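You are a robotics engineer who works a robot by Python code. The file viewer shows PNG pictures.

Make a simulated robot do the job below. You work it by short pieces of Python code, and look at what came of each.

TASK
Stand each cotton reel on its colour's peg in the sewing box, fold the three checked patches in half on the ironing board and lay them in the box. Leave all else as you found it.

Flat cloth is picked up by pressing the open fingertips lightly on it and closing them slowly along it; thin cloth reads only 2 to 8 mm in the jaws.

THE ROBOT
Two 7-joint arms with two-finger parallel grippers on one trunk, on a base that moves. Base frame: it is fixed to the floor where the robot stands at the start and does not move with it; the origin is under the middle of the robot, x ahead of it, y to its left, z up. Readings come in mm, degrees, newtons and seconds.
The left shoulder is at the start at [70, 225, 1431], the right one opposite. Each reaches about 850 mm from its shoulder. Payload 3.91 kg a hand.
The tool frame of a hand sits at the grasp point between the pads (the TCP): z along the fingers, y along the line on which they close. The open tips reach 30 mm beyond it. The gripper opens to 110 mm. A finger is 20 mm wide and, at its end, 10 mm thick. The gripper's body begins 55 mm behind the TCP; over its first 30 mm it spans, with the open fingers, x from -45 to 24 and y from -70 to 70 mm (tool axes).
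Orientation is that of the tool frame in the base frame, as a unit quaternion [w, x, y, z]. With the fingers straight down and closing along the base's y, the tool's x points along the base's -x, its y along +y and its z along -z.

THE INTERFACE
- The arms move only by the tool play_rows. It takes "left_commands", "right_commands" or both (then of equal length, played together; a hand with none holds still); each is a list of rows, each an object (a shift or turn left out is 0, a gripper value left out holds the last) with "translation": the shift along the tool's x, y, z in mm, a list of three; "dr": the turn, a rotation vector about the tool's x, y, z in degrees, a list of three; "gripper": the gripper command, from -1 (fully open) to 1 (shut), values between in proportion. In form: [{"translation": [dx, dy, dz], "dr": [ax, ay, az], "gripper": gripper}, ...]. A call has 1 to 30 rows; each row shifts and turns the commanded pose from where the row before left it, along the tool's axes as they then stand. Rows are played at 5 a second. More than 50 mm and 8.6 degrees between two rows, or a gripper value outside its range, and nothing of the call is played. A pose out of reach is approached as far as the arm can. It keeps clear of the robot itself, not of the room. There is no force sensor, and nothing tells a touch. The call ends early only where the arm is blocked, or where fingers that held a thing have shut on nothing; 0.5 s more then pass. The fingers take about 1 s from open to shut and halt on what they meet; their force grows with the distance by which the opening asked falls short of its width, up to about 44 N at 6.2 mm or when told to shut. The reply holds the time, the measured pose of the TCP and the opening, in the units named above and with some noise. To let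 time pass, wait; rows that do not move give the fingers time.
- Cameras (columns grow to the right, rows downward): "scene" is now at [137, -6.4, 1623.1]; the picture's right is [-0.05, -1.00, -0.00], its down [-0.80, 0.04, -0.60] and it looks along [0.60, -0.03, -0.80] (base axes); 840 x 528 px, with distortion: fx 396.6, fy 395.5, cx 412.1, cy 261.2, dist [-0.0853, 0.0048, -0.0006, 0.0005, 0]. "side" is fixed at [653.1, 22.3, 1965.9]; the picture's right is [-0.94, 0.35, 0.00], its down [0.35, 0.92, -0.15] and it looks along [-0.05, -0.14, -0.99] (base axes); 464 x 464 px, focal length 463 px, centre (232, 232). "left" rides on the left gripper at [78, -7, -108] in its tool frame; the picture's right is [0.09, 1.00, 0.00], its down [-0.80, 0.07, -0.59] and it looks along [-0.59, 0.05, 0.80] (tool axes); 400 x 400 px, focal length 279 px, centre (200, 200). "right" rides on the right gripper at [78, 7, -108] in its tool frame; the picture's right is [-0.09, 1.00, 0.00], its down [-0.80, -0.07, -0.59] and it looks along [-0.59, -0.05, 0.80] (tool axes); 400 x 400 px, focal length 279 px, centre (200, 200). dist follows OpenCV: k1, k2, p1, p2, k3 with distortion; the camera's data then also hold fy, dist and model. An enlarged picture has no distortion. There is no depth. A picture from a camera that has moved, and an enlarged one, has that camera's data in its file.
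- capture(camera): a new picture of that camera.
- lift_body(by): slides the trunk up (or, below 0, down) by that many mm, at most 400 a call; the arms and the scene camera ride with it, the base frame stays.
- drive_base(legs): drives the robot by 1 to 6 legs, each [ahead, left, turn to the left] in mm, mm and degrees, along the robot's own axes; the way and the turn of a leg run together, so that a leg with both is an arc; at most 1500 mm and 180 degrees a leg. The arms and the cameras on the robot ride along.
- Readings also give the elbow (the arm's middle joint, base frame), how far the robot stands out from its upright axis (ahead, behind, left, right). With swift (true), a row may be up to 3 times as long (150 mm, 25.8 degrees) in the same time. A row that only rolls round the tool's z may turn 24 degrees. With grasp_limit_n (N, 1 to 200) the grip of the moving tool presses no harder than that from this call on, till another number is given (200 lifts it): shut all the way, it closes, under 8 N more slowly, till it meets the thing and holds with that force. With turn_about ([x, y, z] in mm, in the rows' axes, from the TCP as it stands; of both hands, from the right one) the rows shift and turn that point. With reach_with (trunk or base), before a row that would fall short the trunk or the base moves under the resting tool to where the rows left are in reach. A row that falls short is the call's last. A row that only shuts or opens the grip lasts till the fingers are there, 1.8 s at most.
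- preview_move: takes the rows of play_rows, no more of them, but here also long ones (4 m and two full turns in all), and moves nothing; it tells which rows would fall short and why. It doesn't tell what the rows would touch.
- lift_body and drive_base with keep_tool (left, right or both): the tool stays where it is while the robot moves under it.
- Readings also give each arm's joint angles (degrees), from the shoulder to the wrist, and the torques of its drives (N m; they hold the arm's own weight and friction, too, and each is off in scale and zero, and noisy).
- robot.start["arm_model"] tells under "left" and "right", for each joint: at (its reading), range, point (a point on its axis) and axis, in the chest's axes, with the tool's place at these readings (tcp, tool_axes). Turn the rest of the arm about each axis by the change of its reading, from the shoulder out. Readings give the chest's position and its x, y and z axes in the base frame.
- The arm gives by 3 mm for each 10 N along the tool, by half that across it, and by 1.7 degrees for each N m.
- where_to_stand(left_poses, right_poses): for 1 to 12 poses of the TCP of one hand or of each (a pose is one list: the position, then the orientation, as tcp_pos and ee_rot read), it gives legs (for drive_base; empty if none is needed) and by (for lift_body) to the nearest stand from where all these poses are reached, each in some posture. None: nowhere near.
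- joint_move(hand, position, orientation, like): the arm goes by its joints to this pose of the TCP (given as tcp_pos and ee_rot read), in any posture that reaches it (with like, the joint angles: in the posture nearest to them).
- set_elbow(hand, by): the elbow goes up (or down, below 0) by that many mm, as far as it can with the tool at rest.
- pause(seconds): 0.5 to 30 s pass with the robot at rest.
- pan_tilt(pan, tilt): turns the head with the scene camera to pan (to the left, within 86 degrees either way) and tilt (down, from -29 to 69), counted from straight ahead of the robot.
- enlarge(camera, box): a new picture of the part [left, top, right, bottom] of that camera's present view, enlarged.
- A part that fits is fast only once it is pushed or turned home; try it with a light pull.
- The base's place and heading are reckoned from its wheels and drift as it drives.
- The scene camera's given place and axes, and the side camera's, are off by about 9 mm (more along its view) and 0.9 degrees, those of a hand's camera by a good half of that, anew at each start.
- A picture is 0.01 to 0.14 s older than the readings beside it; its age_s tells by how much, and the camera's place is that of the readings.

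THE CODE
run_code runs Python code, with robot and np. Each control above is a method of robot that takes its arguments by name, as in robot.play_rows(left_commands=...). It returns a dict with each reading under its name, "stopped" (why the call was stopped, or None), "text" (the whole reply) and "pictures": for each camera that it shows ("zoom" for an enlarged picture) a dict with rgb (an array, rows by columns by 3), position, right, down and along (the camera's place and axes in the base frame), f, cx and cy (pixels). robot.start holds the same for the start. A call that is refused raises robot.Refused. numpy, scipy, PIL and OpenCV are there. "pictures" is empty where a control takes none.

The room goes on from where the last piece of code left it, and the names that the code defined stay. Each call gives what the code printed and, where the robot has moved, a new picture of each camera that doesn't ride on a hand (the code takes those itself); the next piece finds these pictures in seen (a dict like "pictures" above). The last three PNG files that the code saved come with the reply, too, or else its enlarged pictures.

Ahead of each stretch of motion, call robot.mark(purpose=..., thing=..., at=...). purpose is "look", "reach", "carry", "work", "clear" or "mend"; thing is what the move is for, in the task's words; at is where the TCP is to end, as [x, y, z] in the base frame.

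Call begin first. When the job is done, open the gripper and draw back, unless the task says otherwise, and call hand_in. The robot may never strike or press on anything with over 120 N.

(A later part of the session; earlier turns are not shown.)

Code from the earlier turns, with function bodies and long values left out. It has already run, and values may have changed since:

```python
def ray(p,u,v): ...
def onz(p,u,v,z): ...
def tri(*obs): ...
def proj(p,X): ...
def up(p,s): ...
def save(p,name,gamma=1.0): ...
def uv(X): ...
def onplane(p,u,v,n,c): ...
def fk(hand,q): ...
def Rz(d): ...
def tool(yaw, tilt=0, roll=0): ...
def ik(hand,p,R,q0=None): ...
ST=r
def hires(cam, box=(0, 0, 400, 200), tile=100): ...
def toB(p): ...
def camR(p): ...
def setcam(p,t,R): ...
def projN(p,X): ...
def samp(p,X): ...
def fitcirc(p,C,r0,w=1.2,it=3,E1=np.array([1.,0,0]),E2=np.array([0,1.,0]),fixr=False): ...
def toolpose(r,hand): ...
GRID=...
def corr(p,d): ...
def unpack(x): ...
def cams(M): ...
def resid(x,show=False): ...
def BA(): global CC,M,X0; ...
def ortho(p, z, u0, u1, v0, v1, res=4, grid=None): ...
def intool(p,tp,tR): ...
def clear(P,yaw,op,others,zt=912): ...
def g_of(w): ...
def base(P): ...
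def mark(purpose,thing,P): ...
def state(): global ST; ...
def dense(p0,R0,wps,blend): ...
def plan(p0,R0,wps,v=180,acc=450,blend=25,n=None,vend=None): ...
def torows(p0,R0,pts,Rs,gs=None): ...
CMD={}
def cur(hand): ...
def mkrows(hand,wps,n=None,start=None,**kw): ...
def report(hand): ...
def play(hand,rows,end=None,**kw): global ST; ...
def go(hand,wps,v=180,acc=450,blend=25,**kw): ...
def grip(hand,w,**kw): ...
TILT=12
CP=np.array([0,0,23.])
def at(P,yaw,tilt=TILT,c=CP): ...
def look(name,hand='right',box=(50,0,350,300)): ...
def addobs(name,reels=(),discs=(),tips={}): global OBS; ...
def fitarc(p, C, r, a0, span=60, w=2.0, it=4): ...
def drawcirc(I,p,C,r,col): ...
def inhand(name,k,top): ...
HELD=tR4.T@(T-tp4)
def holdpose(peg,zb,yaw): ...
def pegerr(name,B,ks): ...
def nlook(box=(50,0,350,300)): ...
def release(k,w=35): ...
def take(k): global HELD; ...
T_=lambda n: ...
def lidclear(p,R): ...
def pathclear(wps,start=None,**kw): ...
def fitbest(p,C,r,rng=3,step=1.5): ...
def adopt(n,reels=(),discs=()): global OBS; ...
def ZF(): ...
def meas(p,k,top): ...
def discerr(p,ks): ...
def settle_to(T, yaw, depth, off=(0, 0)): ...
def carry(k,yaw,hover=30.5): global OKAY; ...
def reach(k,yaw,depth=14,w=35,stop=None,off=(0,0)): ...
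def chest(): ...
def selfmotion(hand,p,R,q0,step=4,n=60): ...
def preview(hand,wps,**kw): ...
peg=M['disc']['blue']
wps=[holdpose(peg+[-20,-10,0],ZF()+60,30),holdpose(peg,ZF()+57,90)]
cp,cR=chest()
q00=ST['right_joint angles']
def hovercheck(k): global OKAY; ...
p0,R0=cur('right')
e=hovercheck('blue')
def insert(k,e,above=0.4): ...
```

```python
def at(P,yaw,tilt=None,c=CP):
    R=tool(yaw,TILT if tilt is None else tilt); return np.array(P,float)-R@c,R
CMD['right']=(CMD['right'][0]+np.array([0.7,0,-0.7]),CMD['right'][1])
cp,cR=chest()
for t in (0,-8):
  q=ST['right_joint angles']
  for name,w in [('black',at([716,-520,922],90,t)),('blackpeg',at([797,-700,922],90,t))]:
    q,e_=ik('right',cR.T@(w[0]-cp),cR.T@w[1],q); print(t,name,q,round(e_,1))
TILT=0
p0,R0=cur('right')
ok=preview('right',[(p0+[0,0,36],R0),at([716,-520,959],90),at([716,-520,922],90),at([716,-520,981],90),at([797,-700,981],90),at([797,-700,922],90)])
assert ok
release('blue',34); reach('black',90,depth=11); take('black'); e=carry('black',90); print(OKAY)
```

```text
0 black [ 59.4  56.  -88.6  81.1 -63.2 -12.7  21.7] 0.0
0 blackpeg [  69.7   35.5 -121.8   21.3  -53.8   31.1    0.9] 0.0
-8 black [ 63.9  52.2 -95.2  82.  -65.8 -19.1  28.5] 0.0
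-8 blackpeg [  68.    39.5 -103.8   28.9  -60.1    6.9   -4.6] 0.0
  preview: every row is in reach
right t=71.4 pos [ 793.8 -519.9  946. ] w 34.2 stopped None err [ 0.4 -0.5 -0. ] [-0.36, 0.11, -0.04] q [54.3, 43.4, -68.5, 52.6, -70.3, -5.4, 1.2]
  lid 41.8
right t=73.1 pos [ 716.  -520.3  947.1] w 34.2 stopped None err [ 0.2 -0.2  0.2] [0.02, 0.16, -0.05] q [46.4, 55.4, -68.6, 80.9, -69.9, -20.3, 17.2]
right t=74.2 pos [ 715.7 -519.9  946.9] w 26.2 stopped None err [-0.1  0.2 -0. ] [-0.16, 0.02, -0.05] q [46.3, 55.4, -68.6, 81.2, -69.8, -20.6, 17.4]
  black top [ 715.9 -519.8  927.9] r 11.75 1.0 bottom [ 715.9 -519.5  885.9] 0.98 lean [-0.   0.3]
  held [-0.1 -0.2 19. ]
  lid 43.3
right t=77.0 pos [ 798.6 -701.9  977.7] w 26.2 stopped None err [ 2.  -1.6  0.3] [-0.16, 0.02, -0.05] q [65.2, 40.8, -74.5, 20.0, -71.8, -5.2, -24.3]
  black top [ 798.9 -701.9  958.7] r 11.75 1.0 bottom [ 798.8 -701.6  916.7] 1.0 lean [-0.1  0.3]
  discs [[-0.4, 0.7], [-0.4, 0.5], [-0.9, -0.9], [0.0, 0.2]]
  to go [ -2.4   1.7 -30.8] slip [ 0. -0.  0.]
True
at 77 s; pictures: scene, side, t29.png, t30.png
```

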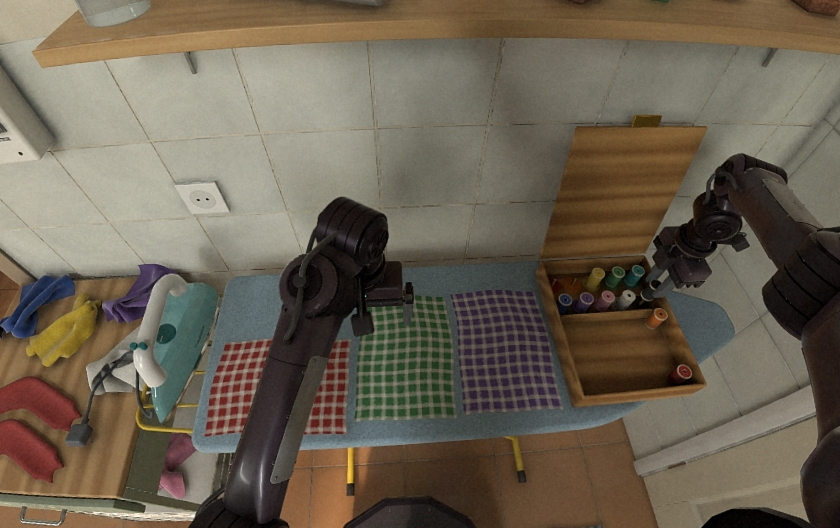

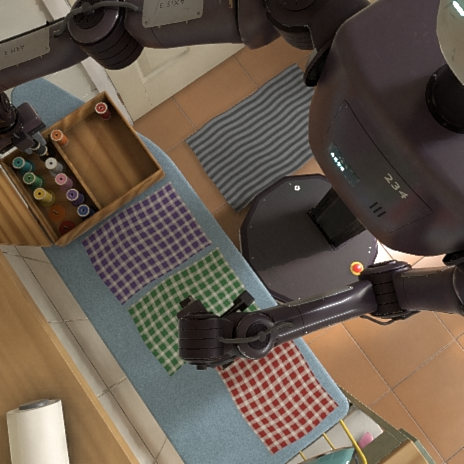

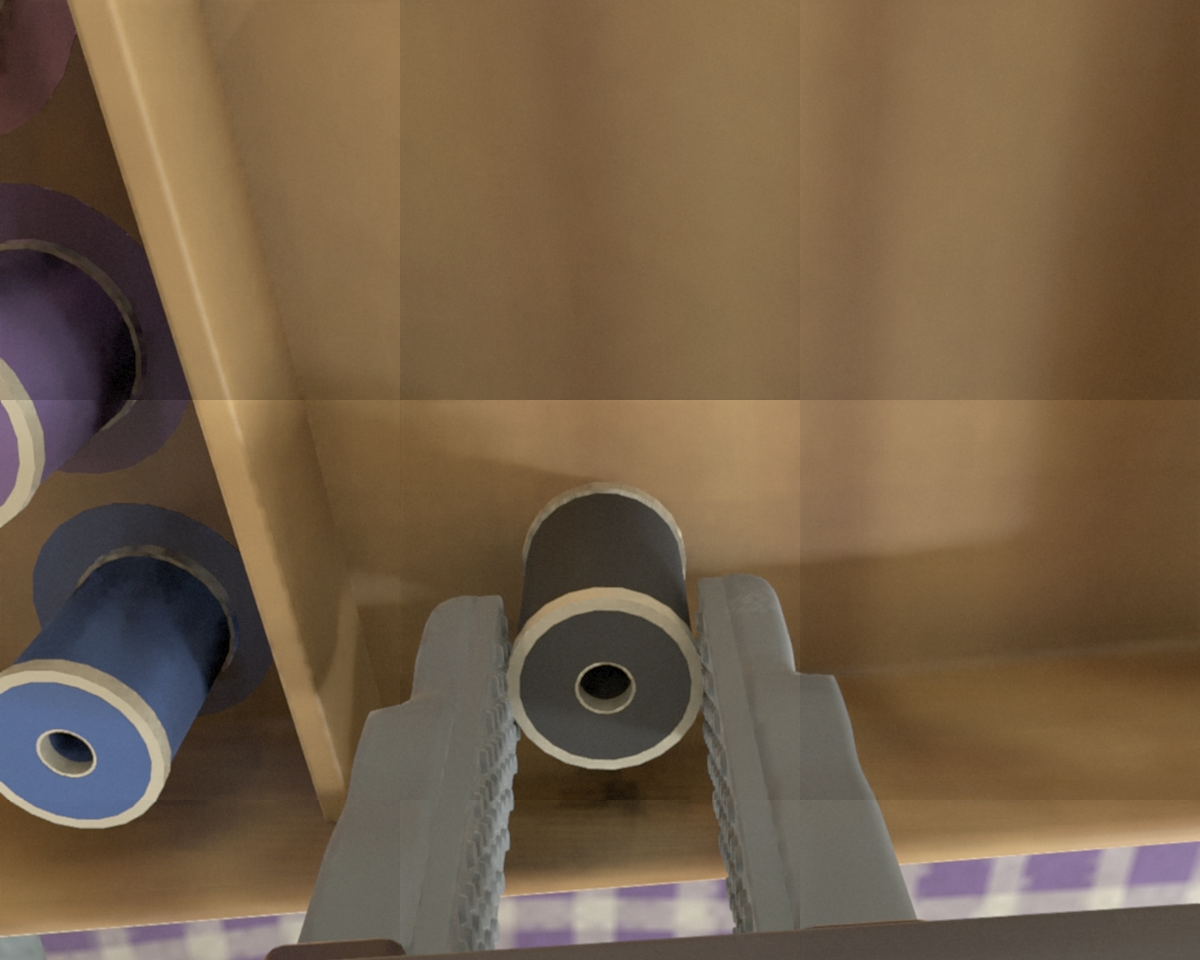

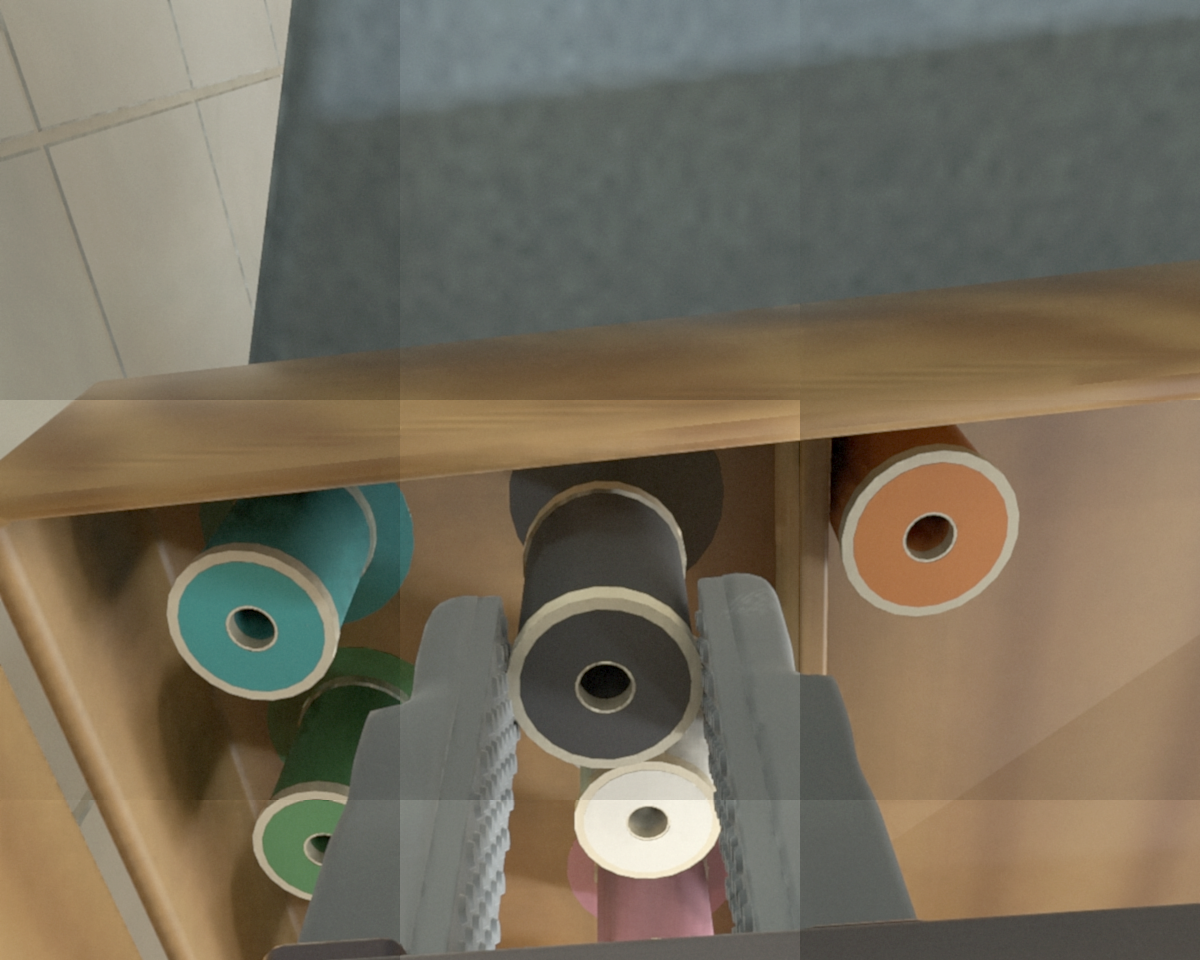

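```python
p=T_('t30')
print(fitbest(p,M['reel']['orange'],11.8)[0]-M['reel']['orange'], fitbest(p,np.array([856.7,-700.3,927.9]),11.8)[0]-np.array([856.7,-700.3,927.9]))
print(ST['text'])
p0,R0=cur('right'); preview('right',[(p0+[e[0],e[1],-3],R0),(p0+e,R0)],v=40,blend=2)
cp,cR=chest(); P,R=cR.T@(p0+e-cp),cR.T@R0
q,e_=ik('right',P,R,ST['right_joint angles']); print(q,e_)
for q in selfmotion('right',P,R,q,step=16,n=14): print('  ',q,cp+cR@fk('right',q)[2][3])
```

```text
[-0.3  0.3  0. ] [-0.2  0.3  0. ]
time_s: 77.0
left_tcp_pos: [711.3, 56.2, 1077.5]
left_ee_rot: [-0.002, -0.129, 0.992, 0.001]
left_width: 109.8
left_joint angles: [7.3, -8.7, -20.0, 104.3, -13.6, -114.7, 33.4]
left_joint torques: [10.06, -5.87, -0.21, 7.52, 0.06, 0.06, 0.0]
left_elbow: [374.0, 98.0, 1140.0]
right_tcp_pos: [953.1, -471.3, 977.7]
right_ee_rot: [0.001, 0.793, -0.609, 0.001]
right_width: 26.2
right_joint angles: [65.2, 40.8, -74.5, 20.0, -71.8, -5.2, -24.3]
right_joint torques: [15.83, 5.08, 2.23, 1.19, 0.08, -0.19, -0.01]
right_elbow: [681.0, -420.0, 1335.0]
right joints allow a turn about the tool's z of: [360.0, -190.0]
trunk travel left (down, up): [-926.0, 14.0]
robot x, y, heading: [297.3, -100.5, 15.1]
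stands out: [600.0, 260.0, 280.0, 630.0]
chest position: [302.8, -102.6, 1430.3]
chest axes: [[0.9665, 0.2566, -0.004], [-0.2566, 0.9665, 0.0021], [0.0044, -0.001, 1.0]]
head pan, tilt: [-3.0, 53.1]
  preview: every row is in reach
[  68.6   36.4 -112.7   20.4  -58.7   24.9   -5.4] 0.003585360794865323
   [  52.8   18.6 -142.   -18.   -47.1   62.5    8.7] [ 550.5 -485.4 1243.3]
   [  56.8   19.8 -135.1  -12.7  -53.2   55.     0.8] [ 562.9 -489.5 1261.1]
   [  60.4   21.9 -127.    -7.3  -57.7   46.3   -5.6] [ 571.8 -498.2 1279.3]
   [  63.3   25.  -118.2   -1.6  -60.8   36.8  -10.4] [ 575.8 -511.8 1296.1]
   [  65.3   29.1 -110.     5.2  -62.4   27.7  -13.1] [ 574.1 -530.5 1310.5]
   [  66.4   32.5 -107.5   11.4  -62.2   23.8  -12. ] [ 569.2 -546.1 1318.9]
   [  68.6   36.4 -112.7   20.4  -58.7   24.9   -5.4] [ 562.5 -564.3 1330.6]
   [  71.6   38.4 -121.7   27.2  -53.3   28.6    2.6] [ 560.  -574.3 1342.5]
   [  75.    39.3 -131.3   32.6  -46.8   32.2   10.7] [ 560.2 -579.6 1354.5]
   [  78.3   39.3 -140.8   36.9  -39.5   35.2   19. ] [ 562.3 -581.4 1366. ]
   [  81.3   38.5 -150.1   40.4  -31.3   37.7   27.5] [ 565.8 -580.3 1376.4]
   [  83.7   37.2 -159.1   43.   -22.4   39.6   36.3] [ 570.2 -576.8 1384.9]
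   [  85.4   35.3 -167.6   44.7  -12.9   40.8   45.3] [ 575.2 -571.3 1390.8]
at 77 s; pictures: scene, side
```

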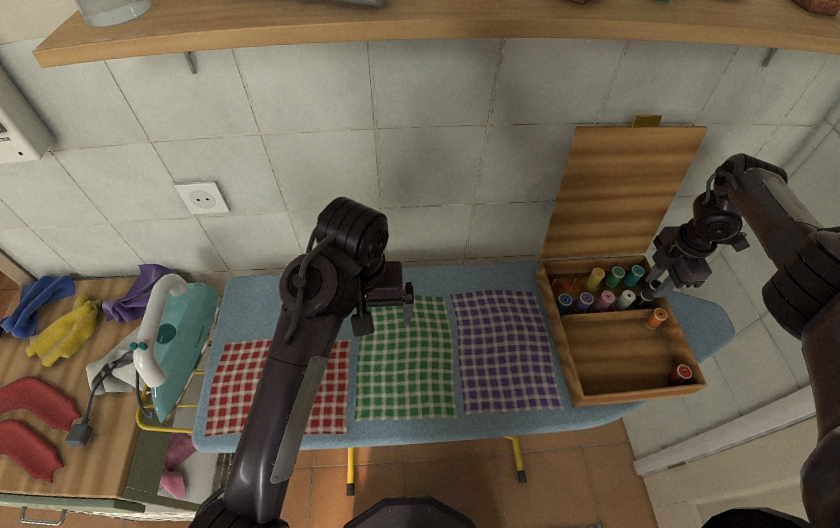

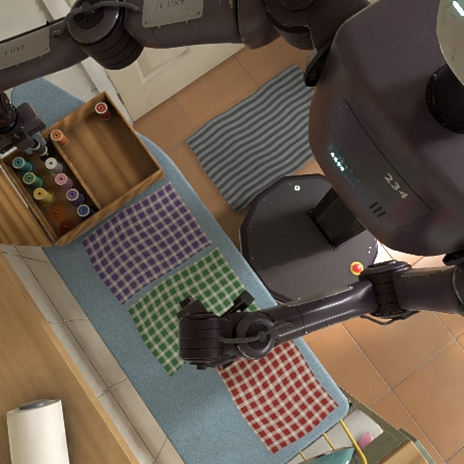

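```python
mark('carry','black cotton reel',holdpose(M['disc']['black'],ZF(),90)[0])
ST=robot.lift_body(by=-70,keep_tool='right'); report('right'); print(ST['text'])
CMD.pop('right'); e=hovercheck('black')
```

```text
right t=78.7 pos [ 797.7 -700.9  978.1] w 26.2 stopped None err [ 1.  -0.6  0.7] [-0.16, 0.02, -0.05] q [69.3, 50.9, -72.2, 38.0, -80.4, -9.3, -15.7]
time_s: 78.7
left_tcp_pos: [711.3, 56.1, 1007.9]
left_ee_rot: [-0.001, -0.129, 0.992, 0.001]
left_width: 109.8
left_joint angles: [7.3, -8.9, -19.8, 104.2, -14.0, -114.7, 33.6]
left_joint torques: [9.63, -5.89, -0.31, 7.16, 0.1, 0.14, 0.0]
left_elbow: [374.0, 97.0, 1070.0]
right_tcp_pos: [951.9, -470.6, 978.1]
right_ee_rot: [0.001, 0.793, -0.609, 0.001]
right_width: 26.2
right_joint angles: [69.3, 50.9, -72.2, 38.0, -80.4, -9.3, -15.7]
right_joint torques: [15.68, 4.25, 4.11, 0.9, 0.19, 0.01, -0.07]
right_elbow: [665.0, -464.0, 1294.0]
trunk travel left (down, up): [-856.0, 84.0]
robot x, y, heading: [297.3, -100.5, 15.1]
stands out: [600.0, 260.0, 280.0, 630.0]
chest position: [302.4, -102.6, 1360.7]
chest axes: [[0.9665, 0.2566, -0.0039], [-0.2566, 0.9665, 0.0022], [0.0043, -0.0011, 1.0]]
head pan, tilt: [-3.0, 53.1]
  black top [ 797.9 -700.7  959.1] r 11.75 1.0 bottom [ 797.8 -700.4  917.1] 1.0 lean [-0.1  0.3]
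  discs [[-0.5, 0.8], [-1.2, -1.1], [-0.5, 0.7], [-0.7, 0.8], [-0.5, 0.7]]
  to go [ -1.5   0.8 -31.2] slip [-0.2 -0.  -0. ]
at 79 s; pictures: scene, side, t31.png
```

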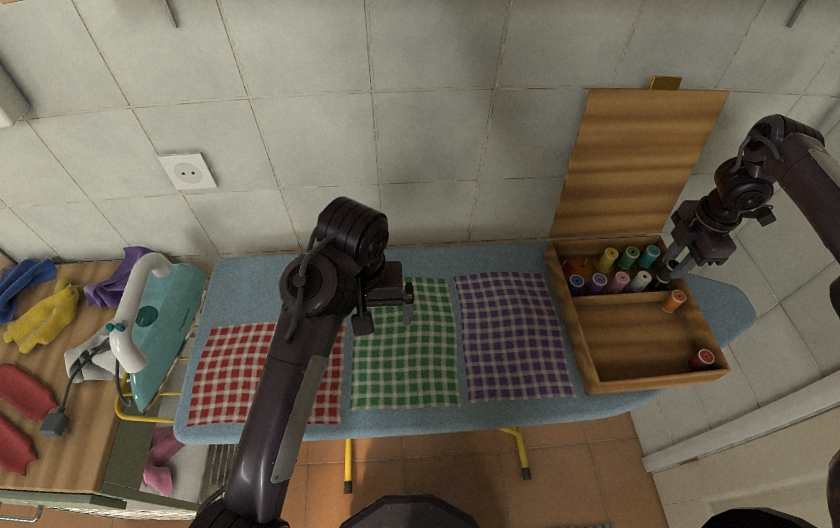

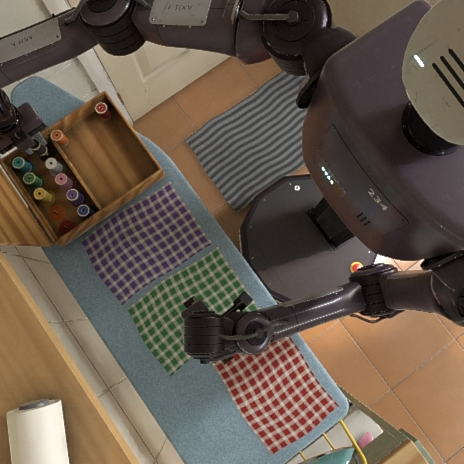

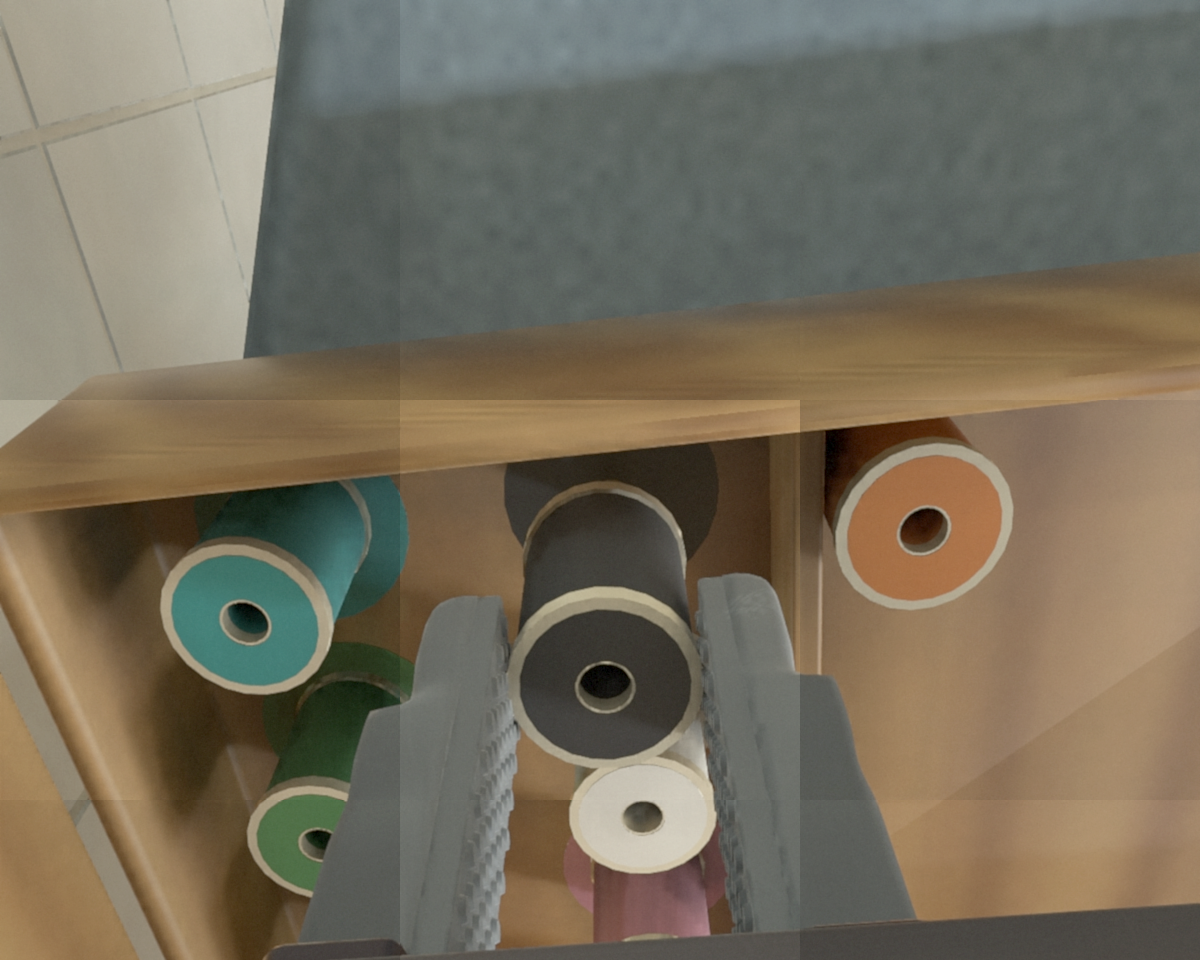

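```python
insert('black',e)
release('black',34)
TILT=12
p0,R0=cur('right'); P=M['reel']['orange']
assert preview('right',[(p0+[0,0,36],R0),at([P[0],P[1],959],90),at([P[0],P[1],927],90),at([P[0],P[1],986],90),at([855,-561,986],0),at([855,-561,927],0)])
reach('orange',90,depth=7.3,w=34,stop=939)
p=nlook(); T,B,q=meas(p,'orange',M['reel']['orange']); print(T-M['reel']['orange'])
```

```text
right t=80.9 pos [ 795.5 -699.2  947.5] w 26.2 stopped None err [-0.7  0.9  0.2] [-0.16, 0.02, 0.0] q [66.3, 49.1, -72.5, 35.5, -76.6, -8.4, -17.0]
  black top [ 795.8 -699.1  928.5] r 11.73 1.0 bottom [ 795.5 -698.4  886.5] 0.49 lean [-0.4  0.7]
  off peg [-1.   1.2  0.6] slip [-0.2 -0.1 -0. ]
right t=81.8 pos [ 795.3 -699.5  947.6] w 34.2 stopped None err [-0.9  0.6  0.3] [0.0, 0.0, 0.0] q [66.4, 48.9, -72.6, 35.1, -76.7, -8.3, -17.2]
  preview: every row is in reach
  lid 40.1
right t=83.4 pos [ 747.1 -709.7  968.7] w 34.2 stopped None err [-1.2  1.2  0.2] [0.03, -0.04, 0.1] q [65.3, 58.8, -72.9, 41.6, -81.5, 6.2, -19.9]
  orange top [ 747.8 -705.7  927.9] r 11.81 1.0 bottom [ 747.6 -705.4  885.9] 0.56 lean [-0.2  0.3]
[-0.4  0.4  0. ]
at 83 s; pictures: scene, side, t32.png, t33.png
```

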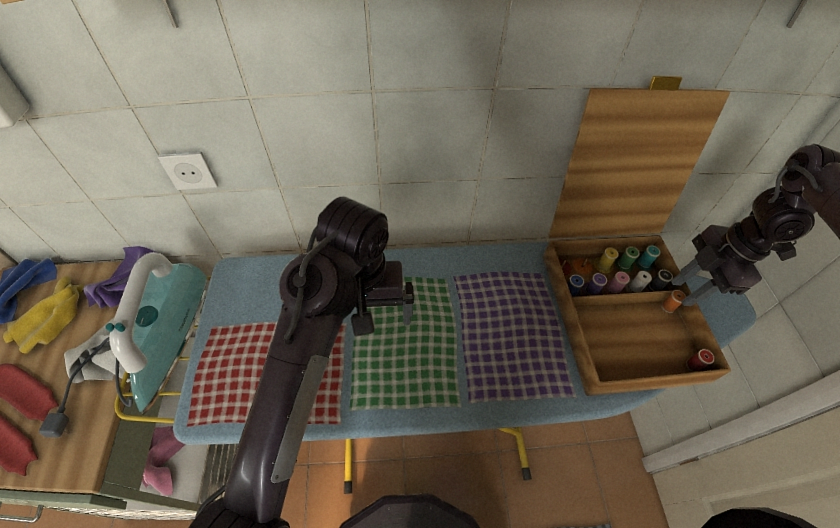

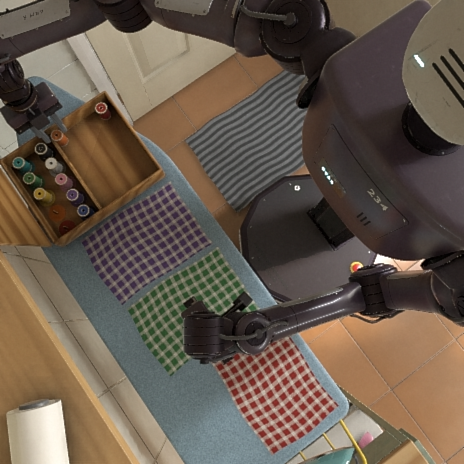

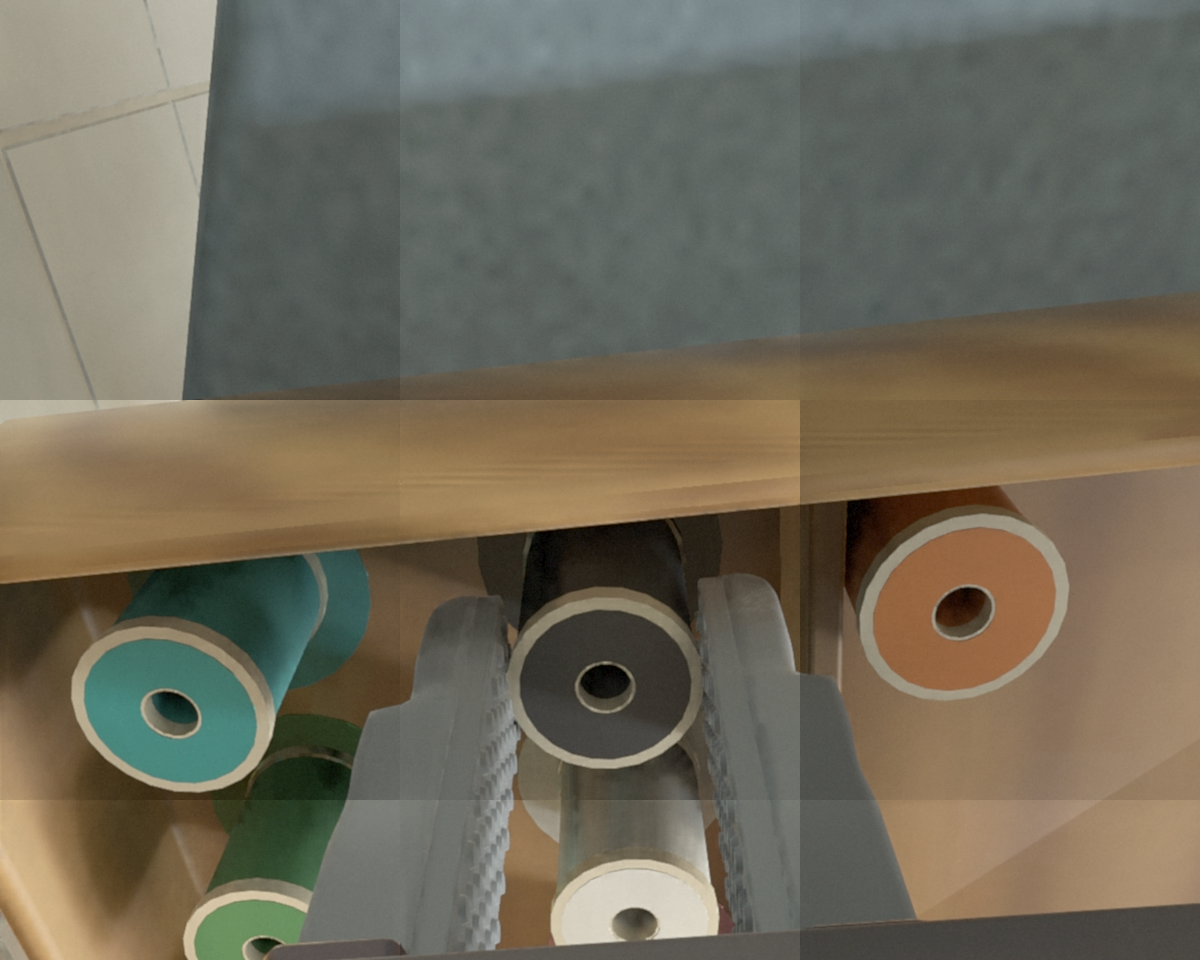

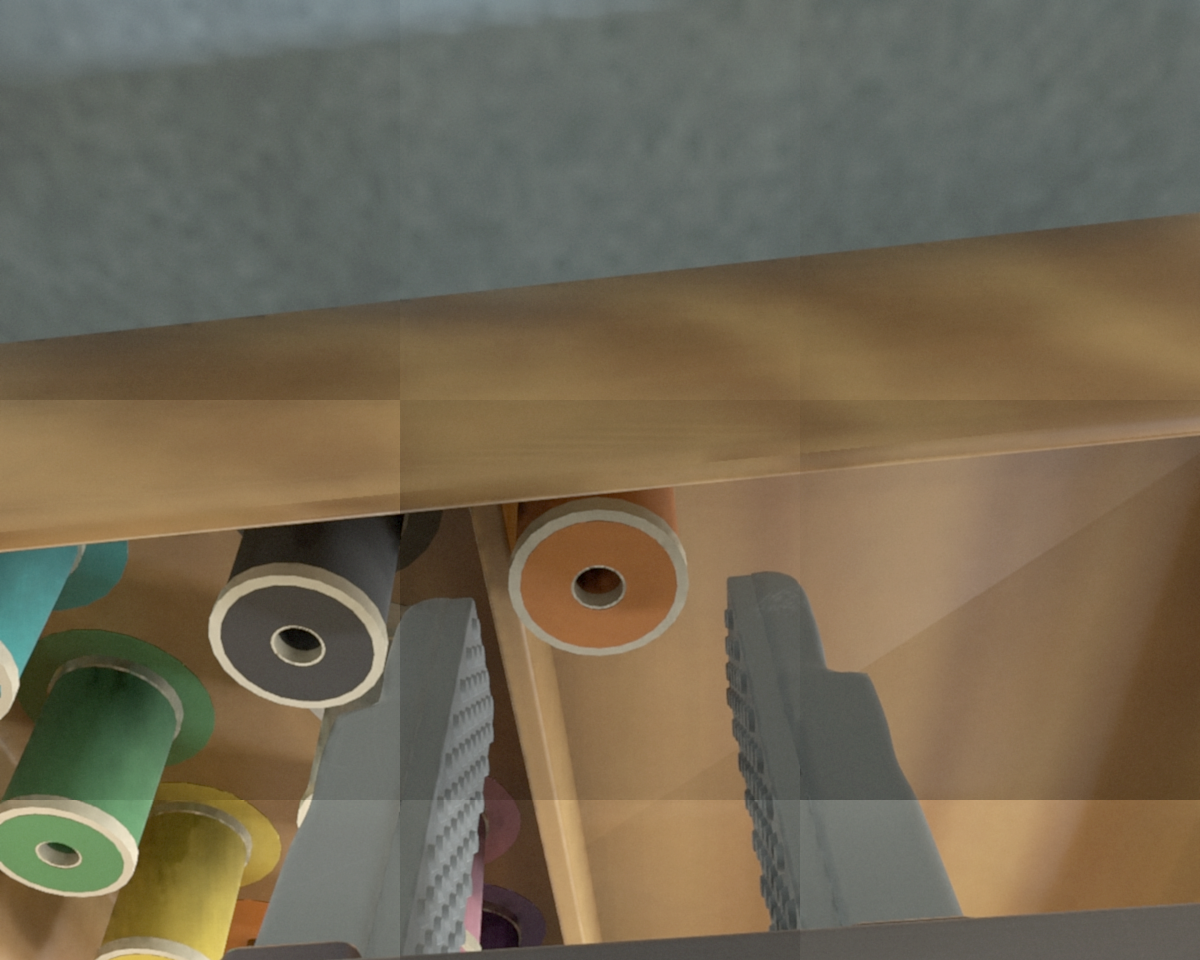

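```python
settle_to(T,90,7.4,off=(-0.3,0.3)); take('orange'); e=carry('orange',0); print(OKAY)
```

```text
step [  0.4  -0.5 -18.7]
right t=84.2 pos [ 747.8 -710.   950.6] w 34.2 stopped None err [-0.9  1.3  0.8] [0.04, -0.03, 0.04] q [66.8, 57.1, -80.4, 39.4, -77.7, 11.2, -19.3]
right t=85.6 pos [ 747.7 -710.7  950.7] w 25.8 stopped None err [-1.   0.6  0.9] [0.19, -0.05, 0.03] q [66.9, 56.8, -80.6, 38.6, -77.8, 11.5, -19.9]
  orange top [ 748.  -705.6  927.9] r 11.84 1.0 bottom [ 747.4 -705.5  885.9] 0.56 lean [-0.6  0.1]
  held [-0.2 -0.3 23.3]
  lid 29.7
right t=90.0 pos [ 848.7 -559.8  981.5] w 25.8 stopped None err [-1.1  1.4  0.3] [0.25, 0.04, 0.28] q [69.9, 52.6, -80.0, 67.9, -67.5, -11.3, 100.9]
  orange top [ 853.7 -559.7  958.7] r 11.76 1.0 bottom [ 853.5 -559.5  916.7] 1.0 lean [-0.1  0.2]
  discs [[0.3, -0.3], [0.2, -0.4], [0.2, -0.3]]
  to go [  1.6  -2.3 -30.8] slip [ 0.1  0.3 -0. ]
True
at 90 s; pictures: scene, side, t34.png, t35.png
```

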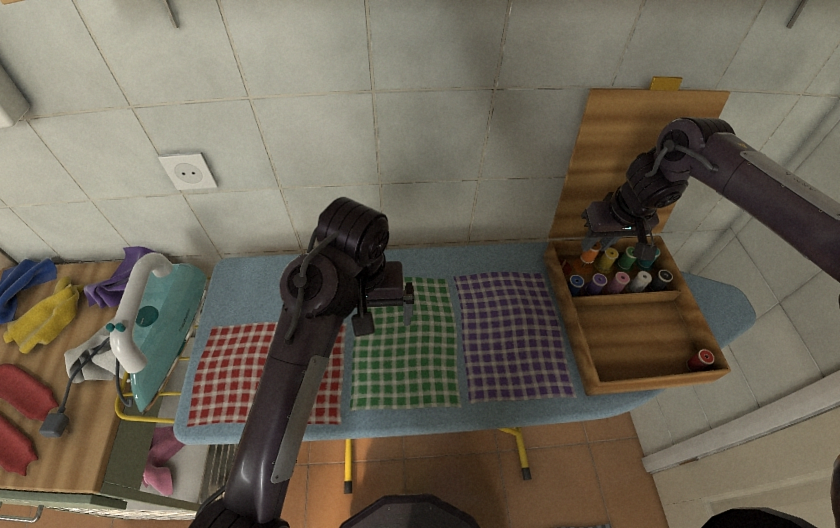

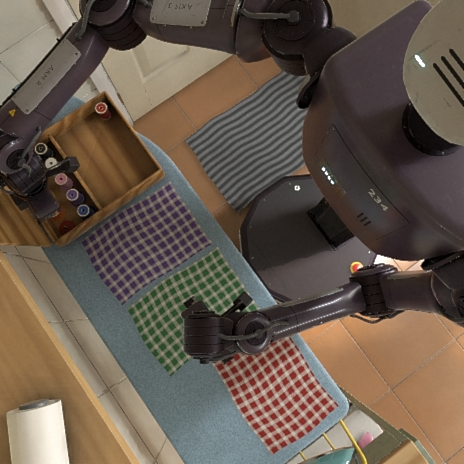

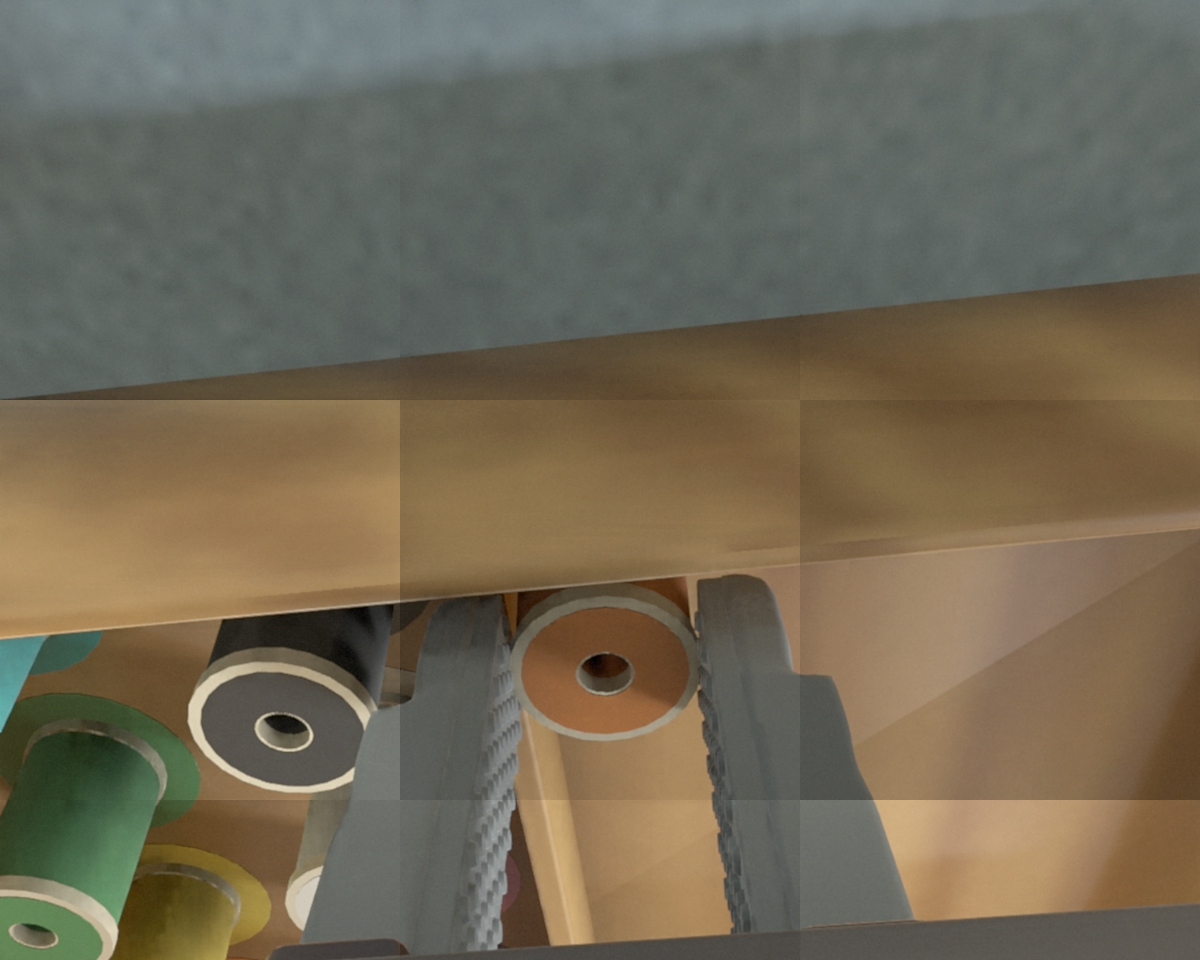

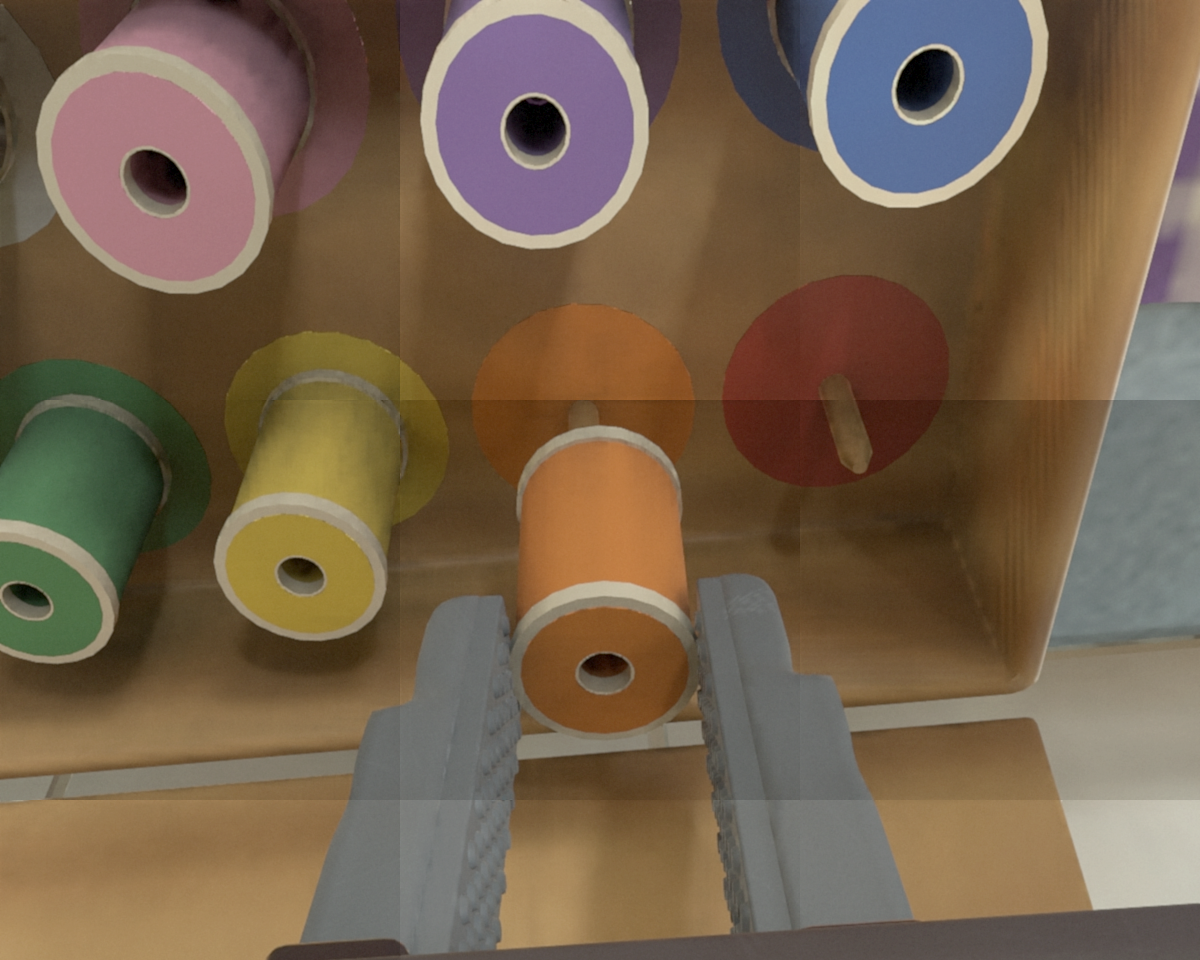

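```python
insert('orange',e)
CMD['right']=(CMD['right'][0]+np.array([-0.9,1.1,0.4]),CMD['right'][1])
release('orange',34)
p0,R0=cur('right'); P=M['reel']['red']
assert preview('right',[(p0+[0,0,36],R0),at([P[0],P[1],959],90),at([P[0],P[1],927],90),at([P[0],P[1],986],90),at([854,-515,986],0),at([854,-515,940],0)])
reach('red',90,depth=7.3,w=30.5,stop=939)
p=nlook(); T,B,q=meas(p,'red',M['reel']['red']); print(T-M['reel']['red'])
```

```text
right t=91.6 pos [ 850.3 -562.1  951.2] w 25.8 stopped None err [-1.2  1.4  0.4] [0.24, 0.04, 0.39] q [67.1, 50.6, -80.7, 64.0, -63.6, -11.0, 98.6]
  orange top [ 855.1 -562.   928.4] r 11.75 1.0 bottom [ 854.9 -561.8  886.4] 1.0 lean [-0.1  0.2]
  off peg [ 0.2 -0.4  0.5] slip [ 0.2  0.3 -0. ]
right t=92.2 pos [ 850.8 -562.3  950.9] w 33.8 stopped None err [ 0.2  0.2 -0.3] [0.2, 0.05, -0.3] q [67.1, 50.4, -80.7, 63.8, -63.7, -11.1, 99.0]
Traceback (most recent call last):
  File "code37", line 6, in <module>
    assert preview('right',[(p0+[0,0,36],R0),at([P[0],P[1],959],90),at([P[0],P[1],927],90),at([P[0],P[1],986],90),at([854,-515,986],0),at([854,-515,940],0)])
           ~~~~~~~^^^^^^^^^^^^^^^^^^^^^^^^^^^^^^^^^^^^^^^^^^^^^^^^^^^^^^^^^^^^^^^^^^^^^^^^^^^^^^^^^^^^^^^^^^^^^^^^^^^^^^^^^^^^^^^^^^^^^^^^^^^^^^^^^^^^^^^^^^^
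  File "code28", line 4, in preview
    t=robot.preview_move(**{hand+'_commands':mkrows(hand,wps,**kw)})['text']; print('  preview:',t); return t.startswith('every row')
      ~~~~~~~~~~~~~~~~~~^^^^^^^^^^^^^^^^^^^^^^^^^^^^^^^^^^^^^^^^^^^^
Refused: the rows must be a list of 1 to 30 entries
at 92 s; pictures: scene, side, t36.png
```

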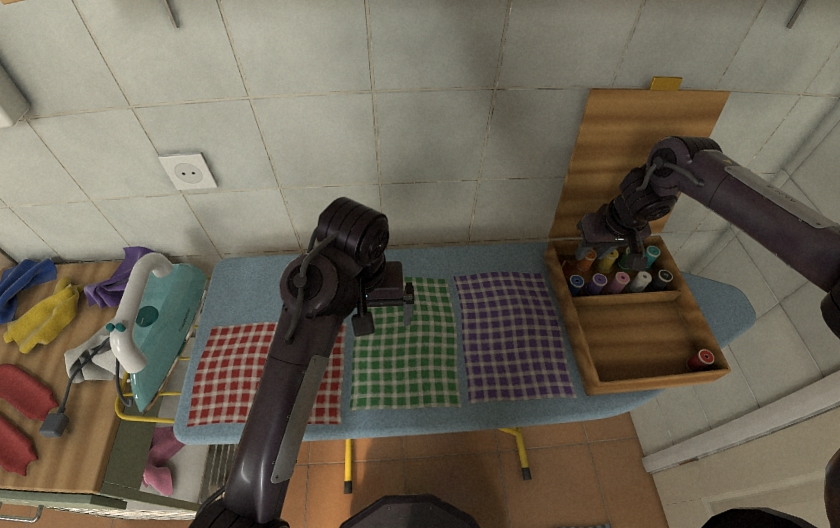

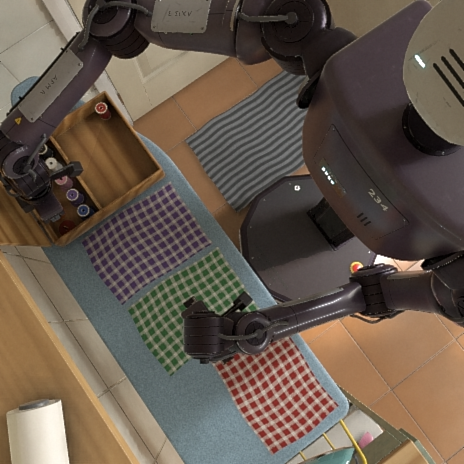

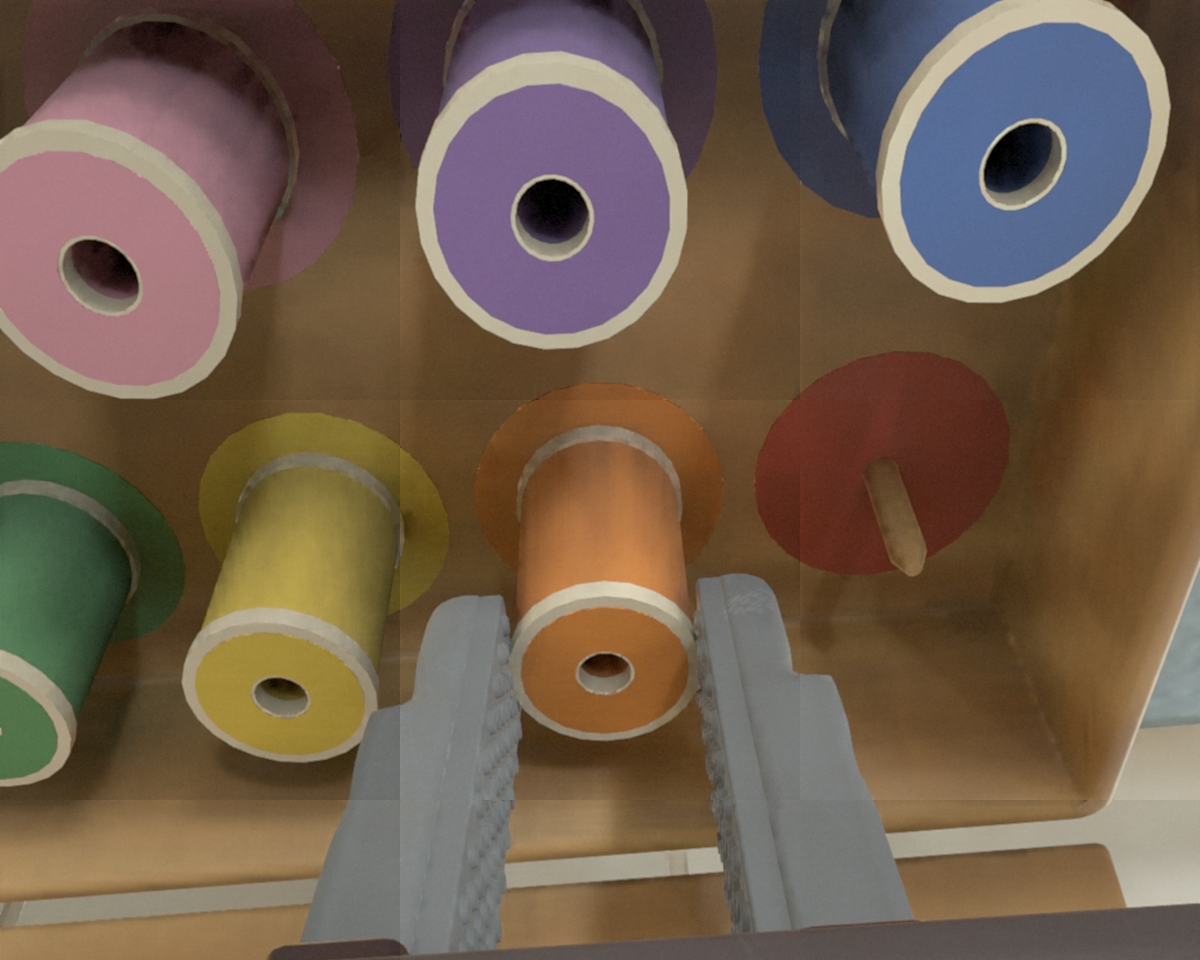

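```python
def preview(hand,wps,**kw):
    rows=mkrows(hand,wps,**kw)
    if len(rows)>30: rows=mkrows(hand,wps,n=30,**kw)
    t=robot.preview_move(**{hand+'_commands':rows})['text']; print('  preview:',t); return t.startswith('every row')
assert preview('right',[(p0+[0,0,36],R0),at([P[0],P[1],959],90),at([P[0],P[1],927],90),at([P[0],P[1],986],90),at([854,-515,986],0),at([854,-515,940],0)])
reach('red',90,depth=7.3,w=30.5,stop=939)
p=nlook(); T,B,q=meas(p,'red',M['reel']['red']); print(T-M['reel']['red'])
```

```text
preview: every row is in reach
  lid 25.4
right t=95.8 pos [ 625.1 -707.6  968.2] w 30.8 stopped None err [-0.4  0.1 -0.3] [-0.06, -0.1, 0.03] q [62.2, 86.5, -85.7, 81.8, -67.2, 13.4, -4.8]
  red top [ 625.1 -702.4  927.9] r 11.78 1.0 bottom [ 625.8 -702.8  885.9] 0.59 lean [ 0.7 -0.4]
[-0.3  0.5  0. ]
at 96 s; pictures: scene, side, t37.png
```

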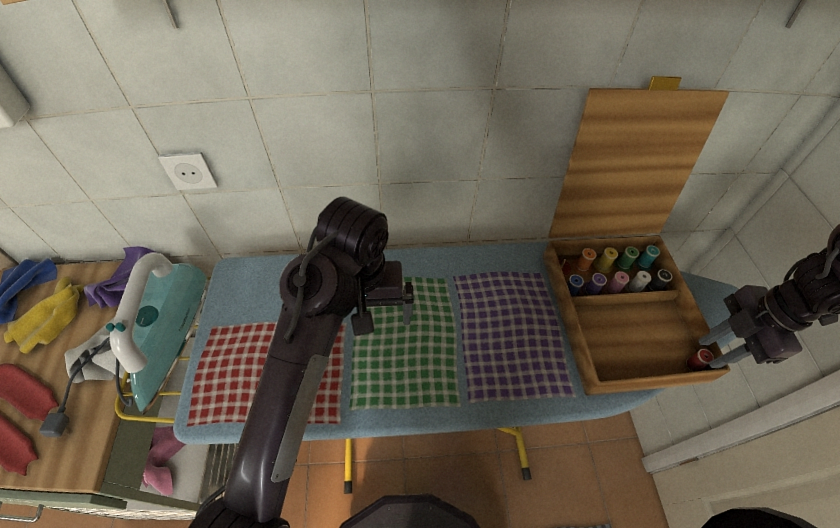

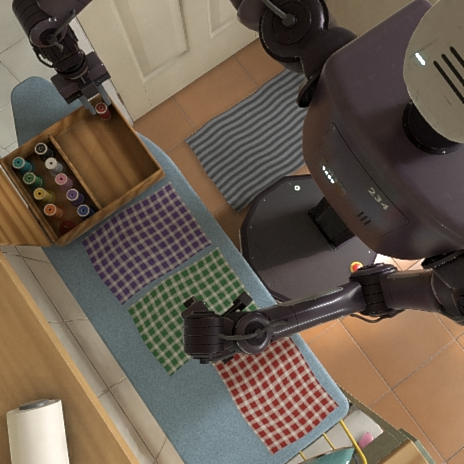

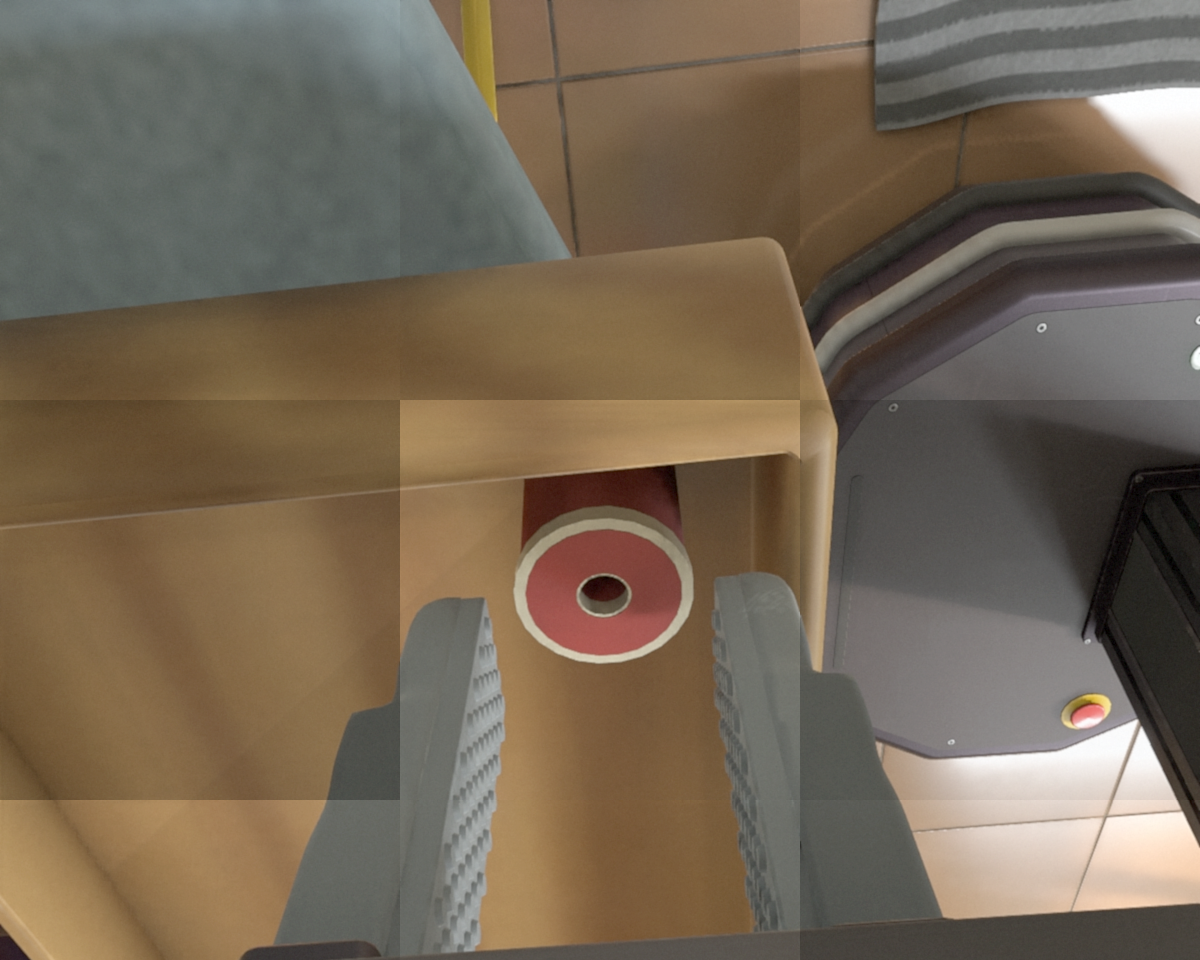

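```python
print('wall foot',onz(p,753,480,885.6),onz(p,753,560,885.6),'wall top in',onz(p,801,470,932),onz(p,801,570,932))
tp,tR=toolpose(ST,'right'); ptool=intool(p,tp,tR)
for a in [(716,578),(775,575),(797,600),(813,668),(486,599),(430,603),(408,630),(397,700)]:
    X=onplane(ptool,*a,np.array([1.,0,0]),10); print(a,X,tp+tR@X)
```

```text
wall foot [ 598.  -692.5  885.6] [ 597.7 -674.8  885.6] wall top in [ 597.3 -723.7  932. ] [ 596.5 -707.4  932. ]
(716, 578) [10.  16.  29.4] [ 609.1 -711.3  937.3]
(775, 575) [10.  24.  28.8] [ 601.1 -711.4  937.9]
(797, 600) [10.  25.9 20.9] [ 599.2 -713.1  945.6]
(813, 668) [10.  25.2  3.2] [ 599.8 -716.7  962.9]
(486, 599) [ 10.  -15.9  28.8] [ 641.  -711.4  938. ]
(430, 603) [ 10.  -23.8  29. ] [ 648.9 -711.4  937.8]
(408, 630) [ 10.  -25.9  21.4] [ 651.  -712.9  945.3]
(397, 700) [ 10.  -24.8   3.4] [ 649.8 -716.7  962.9]
at 96 s; pictures: none, as the robot has not moved
```

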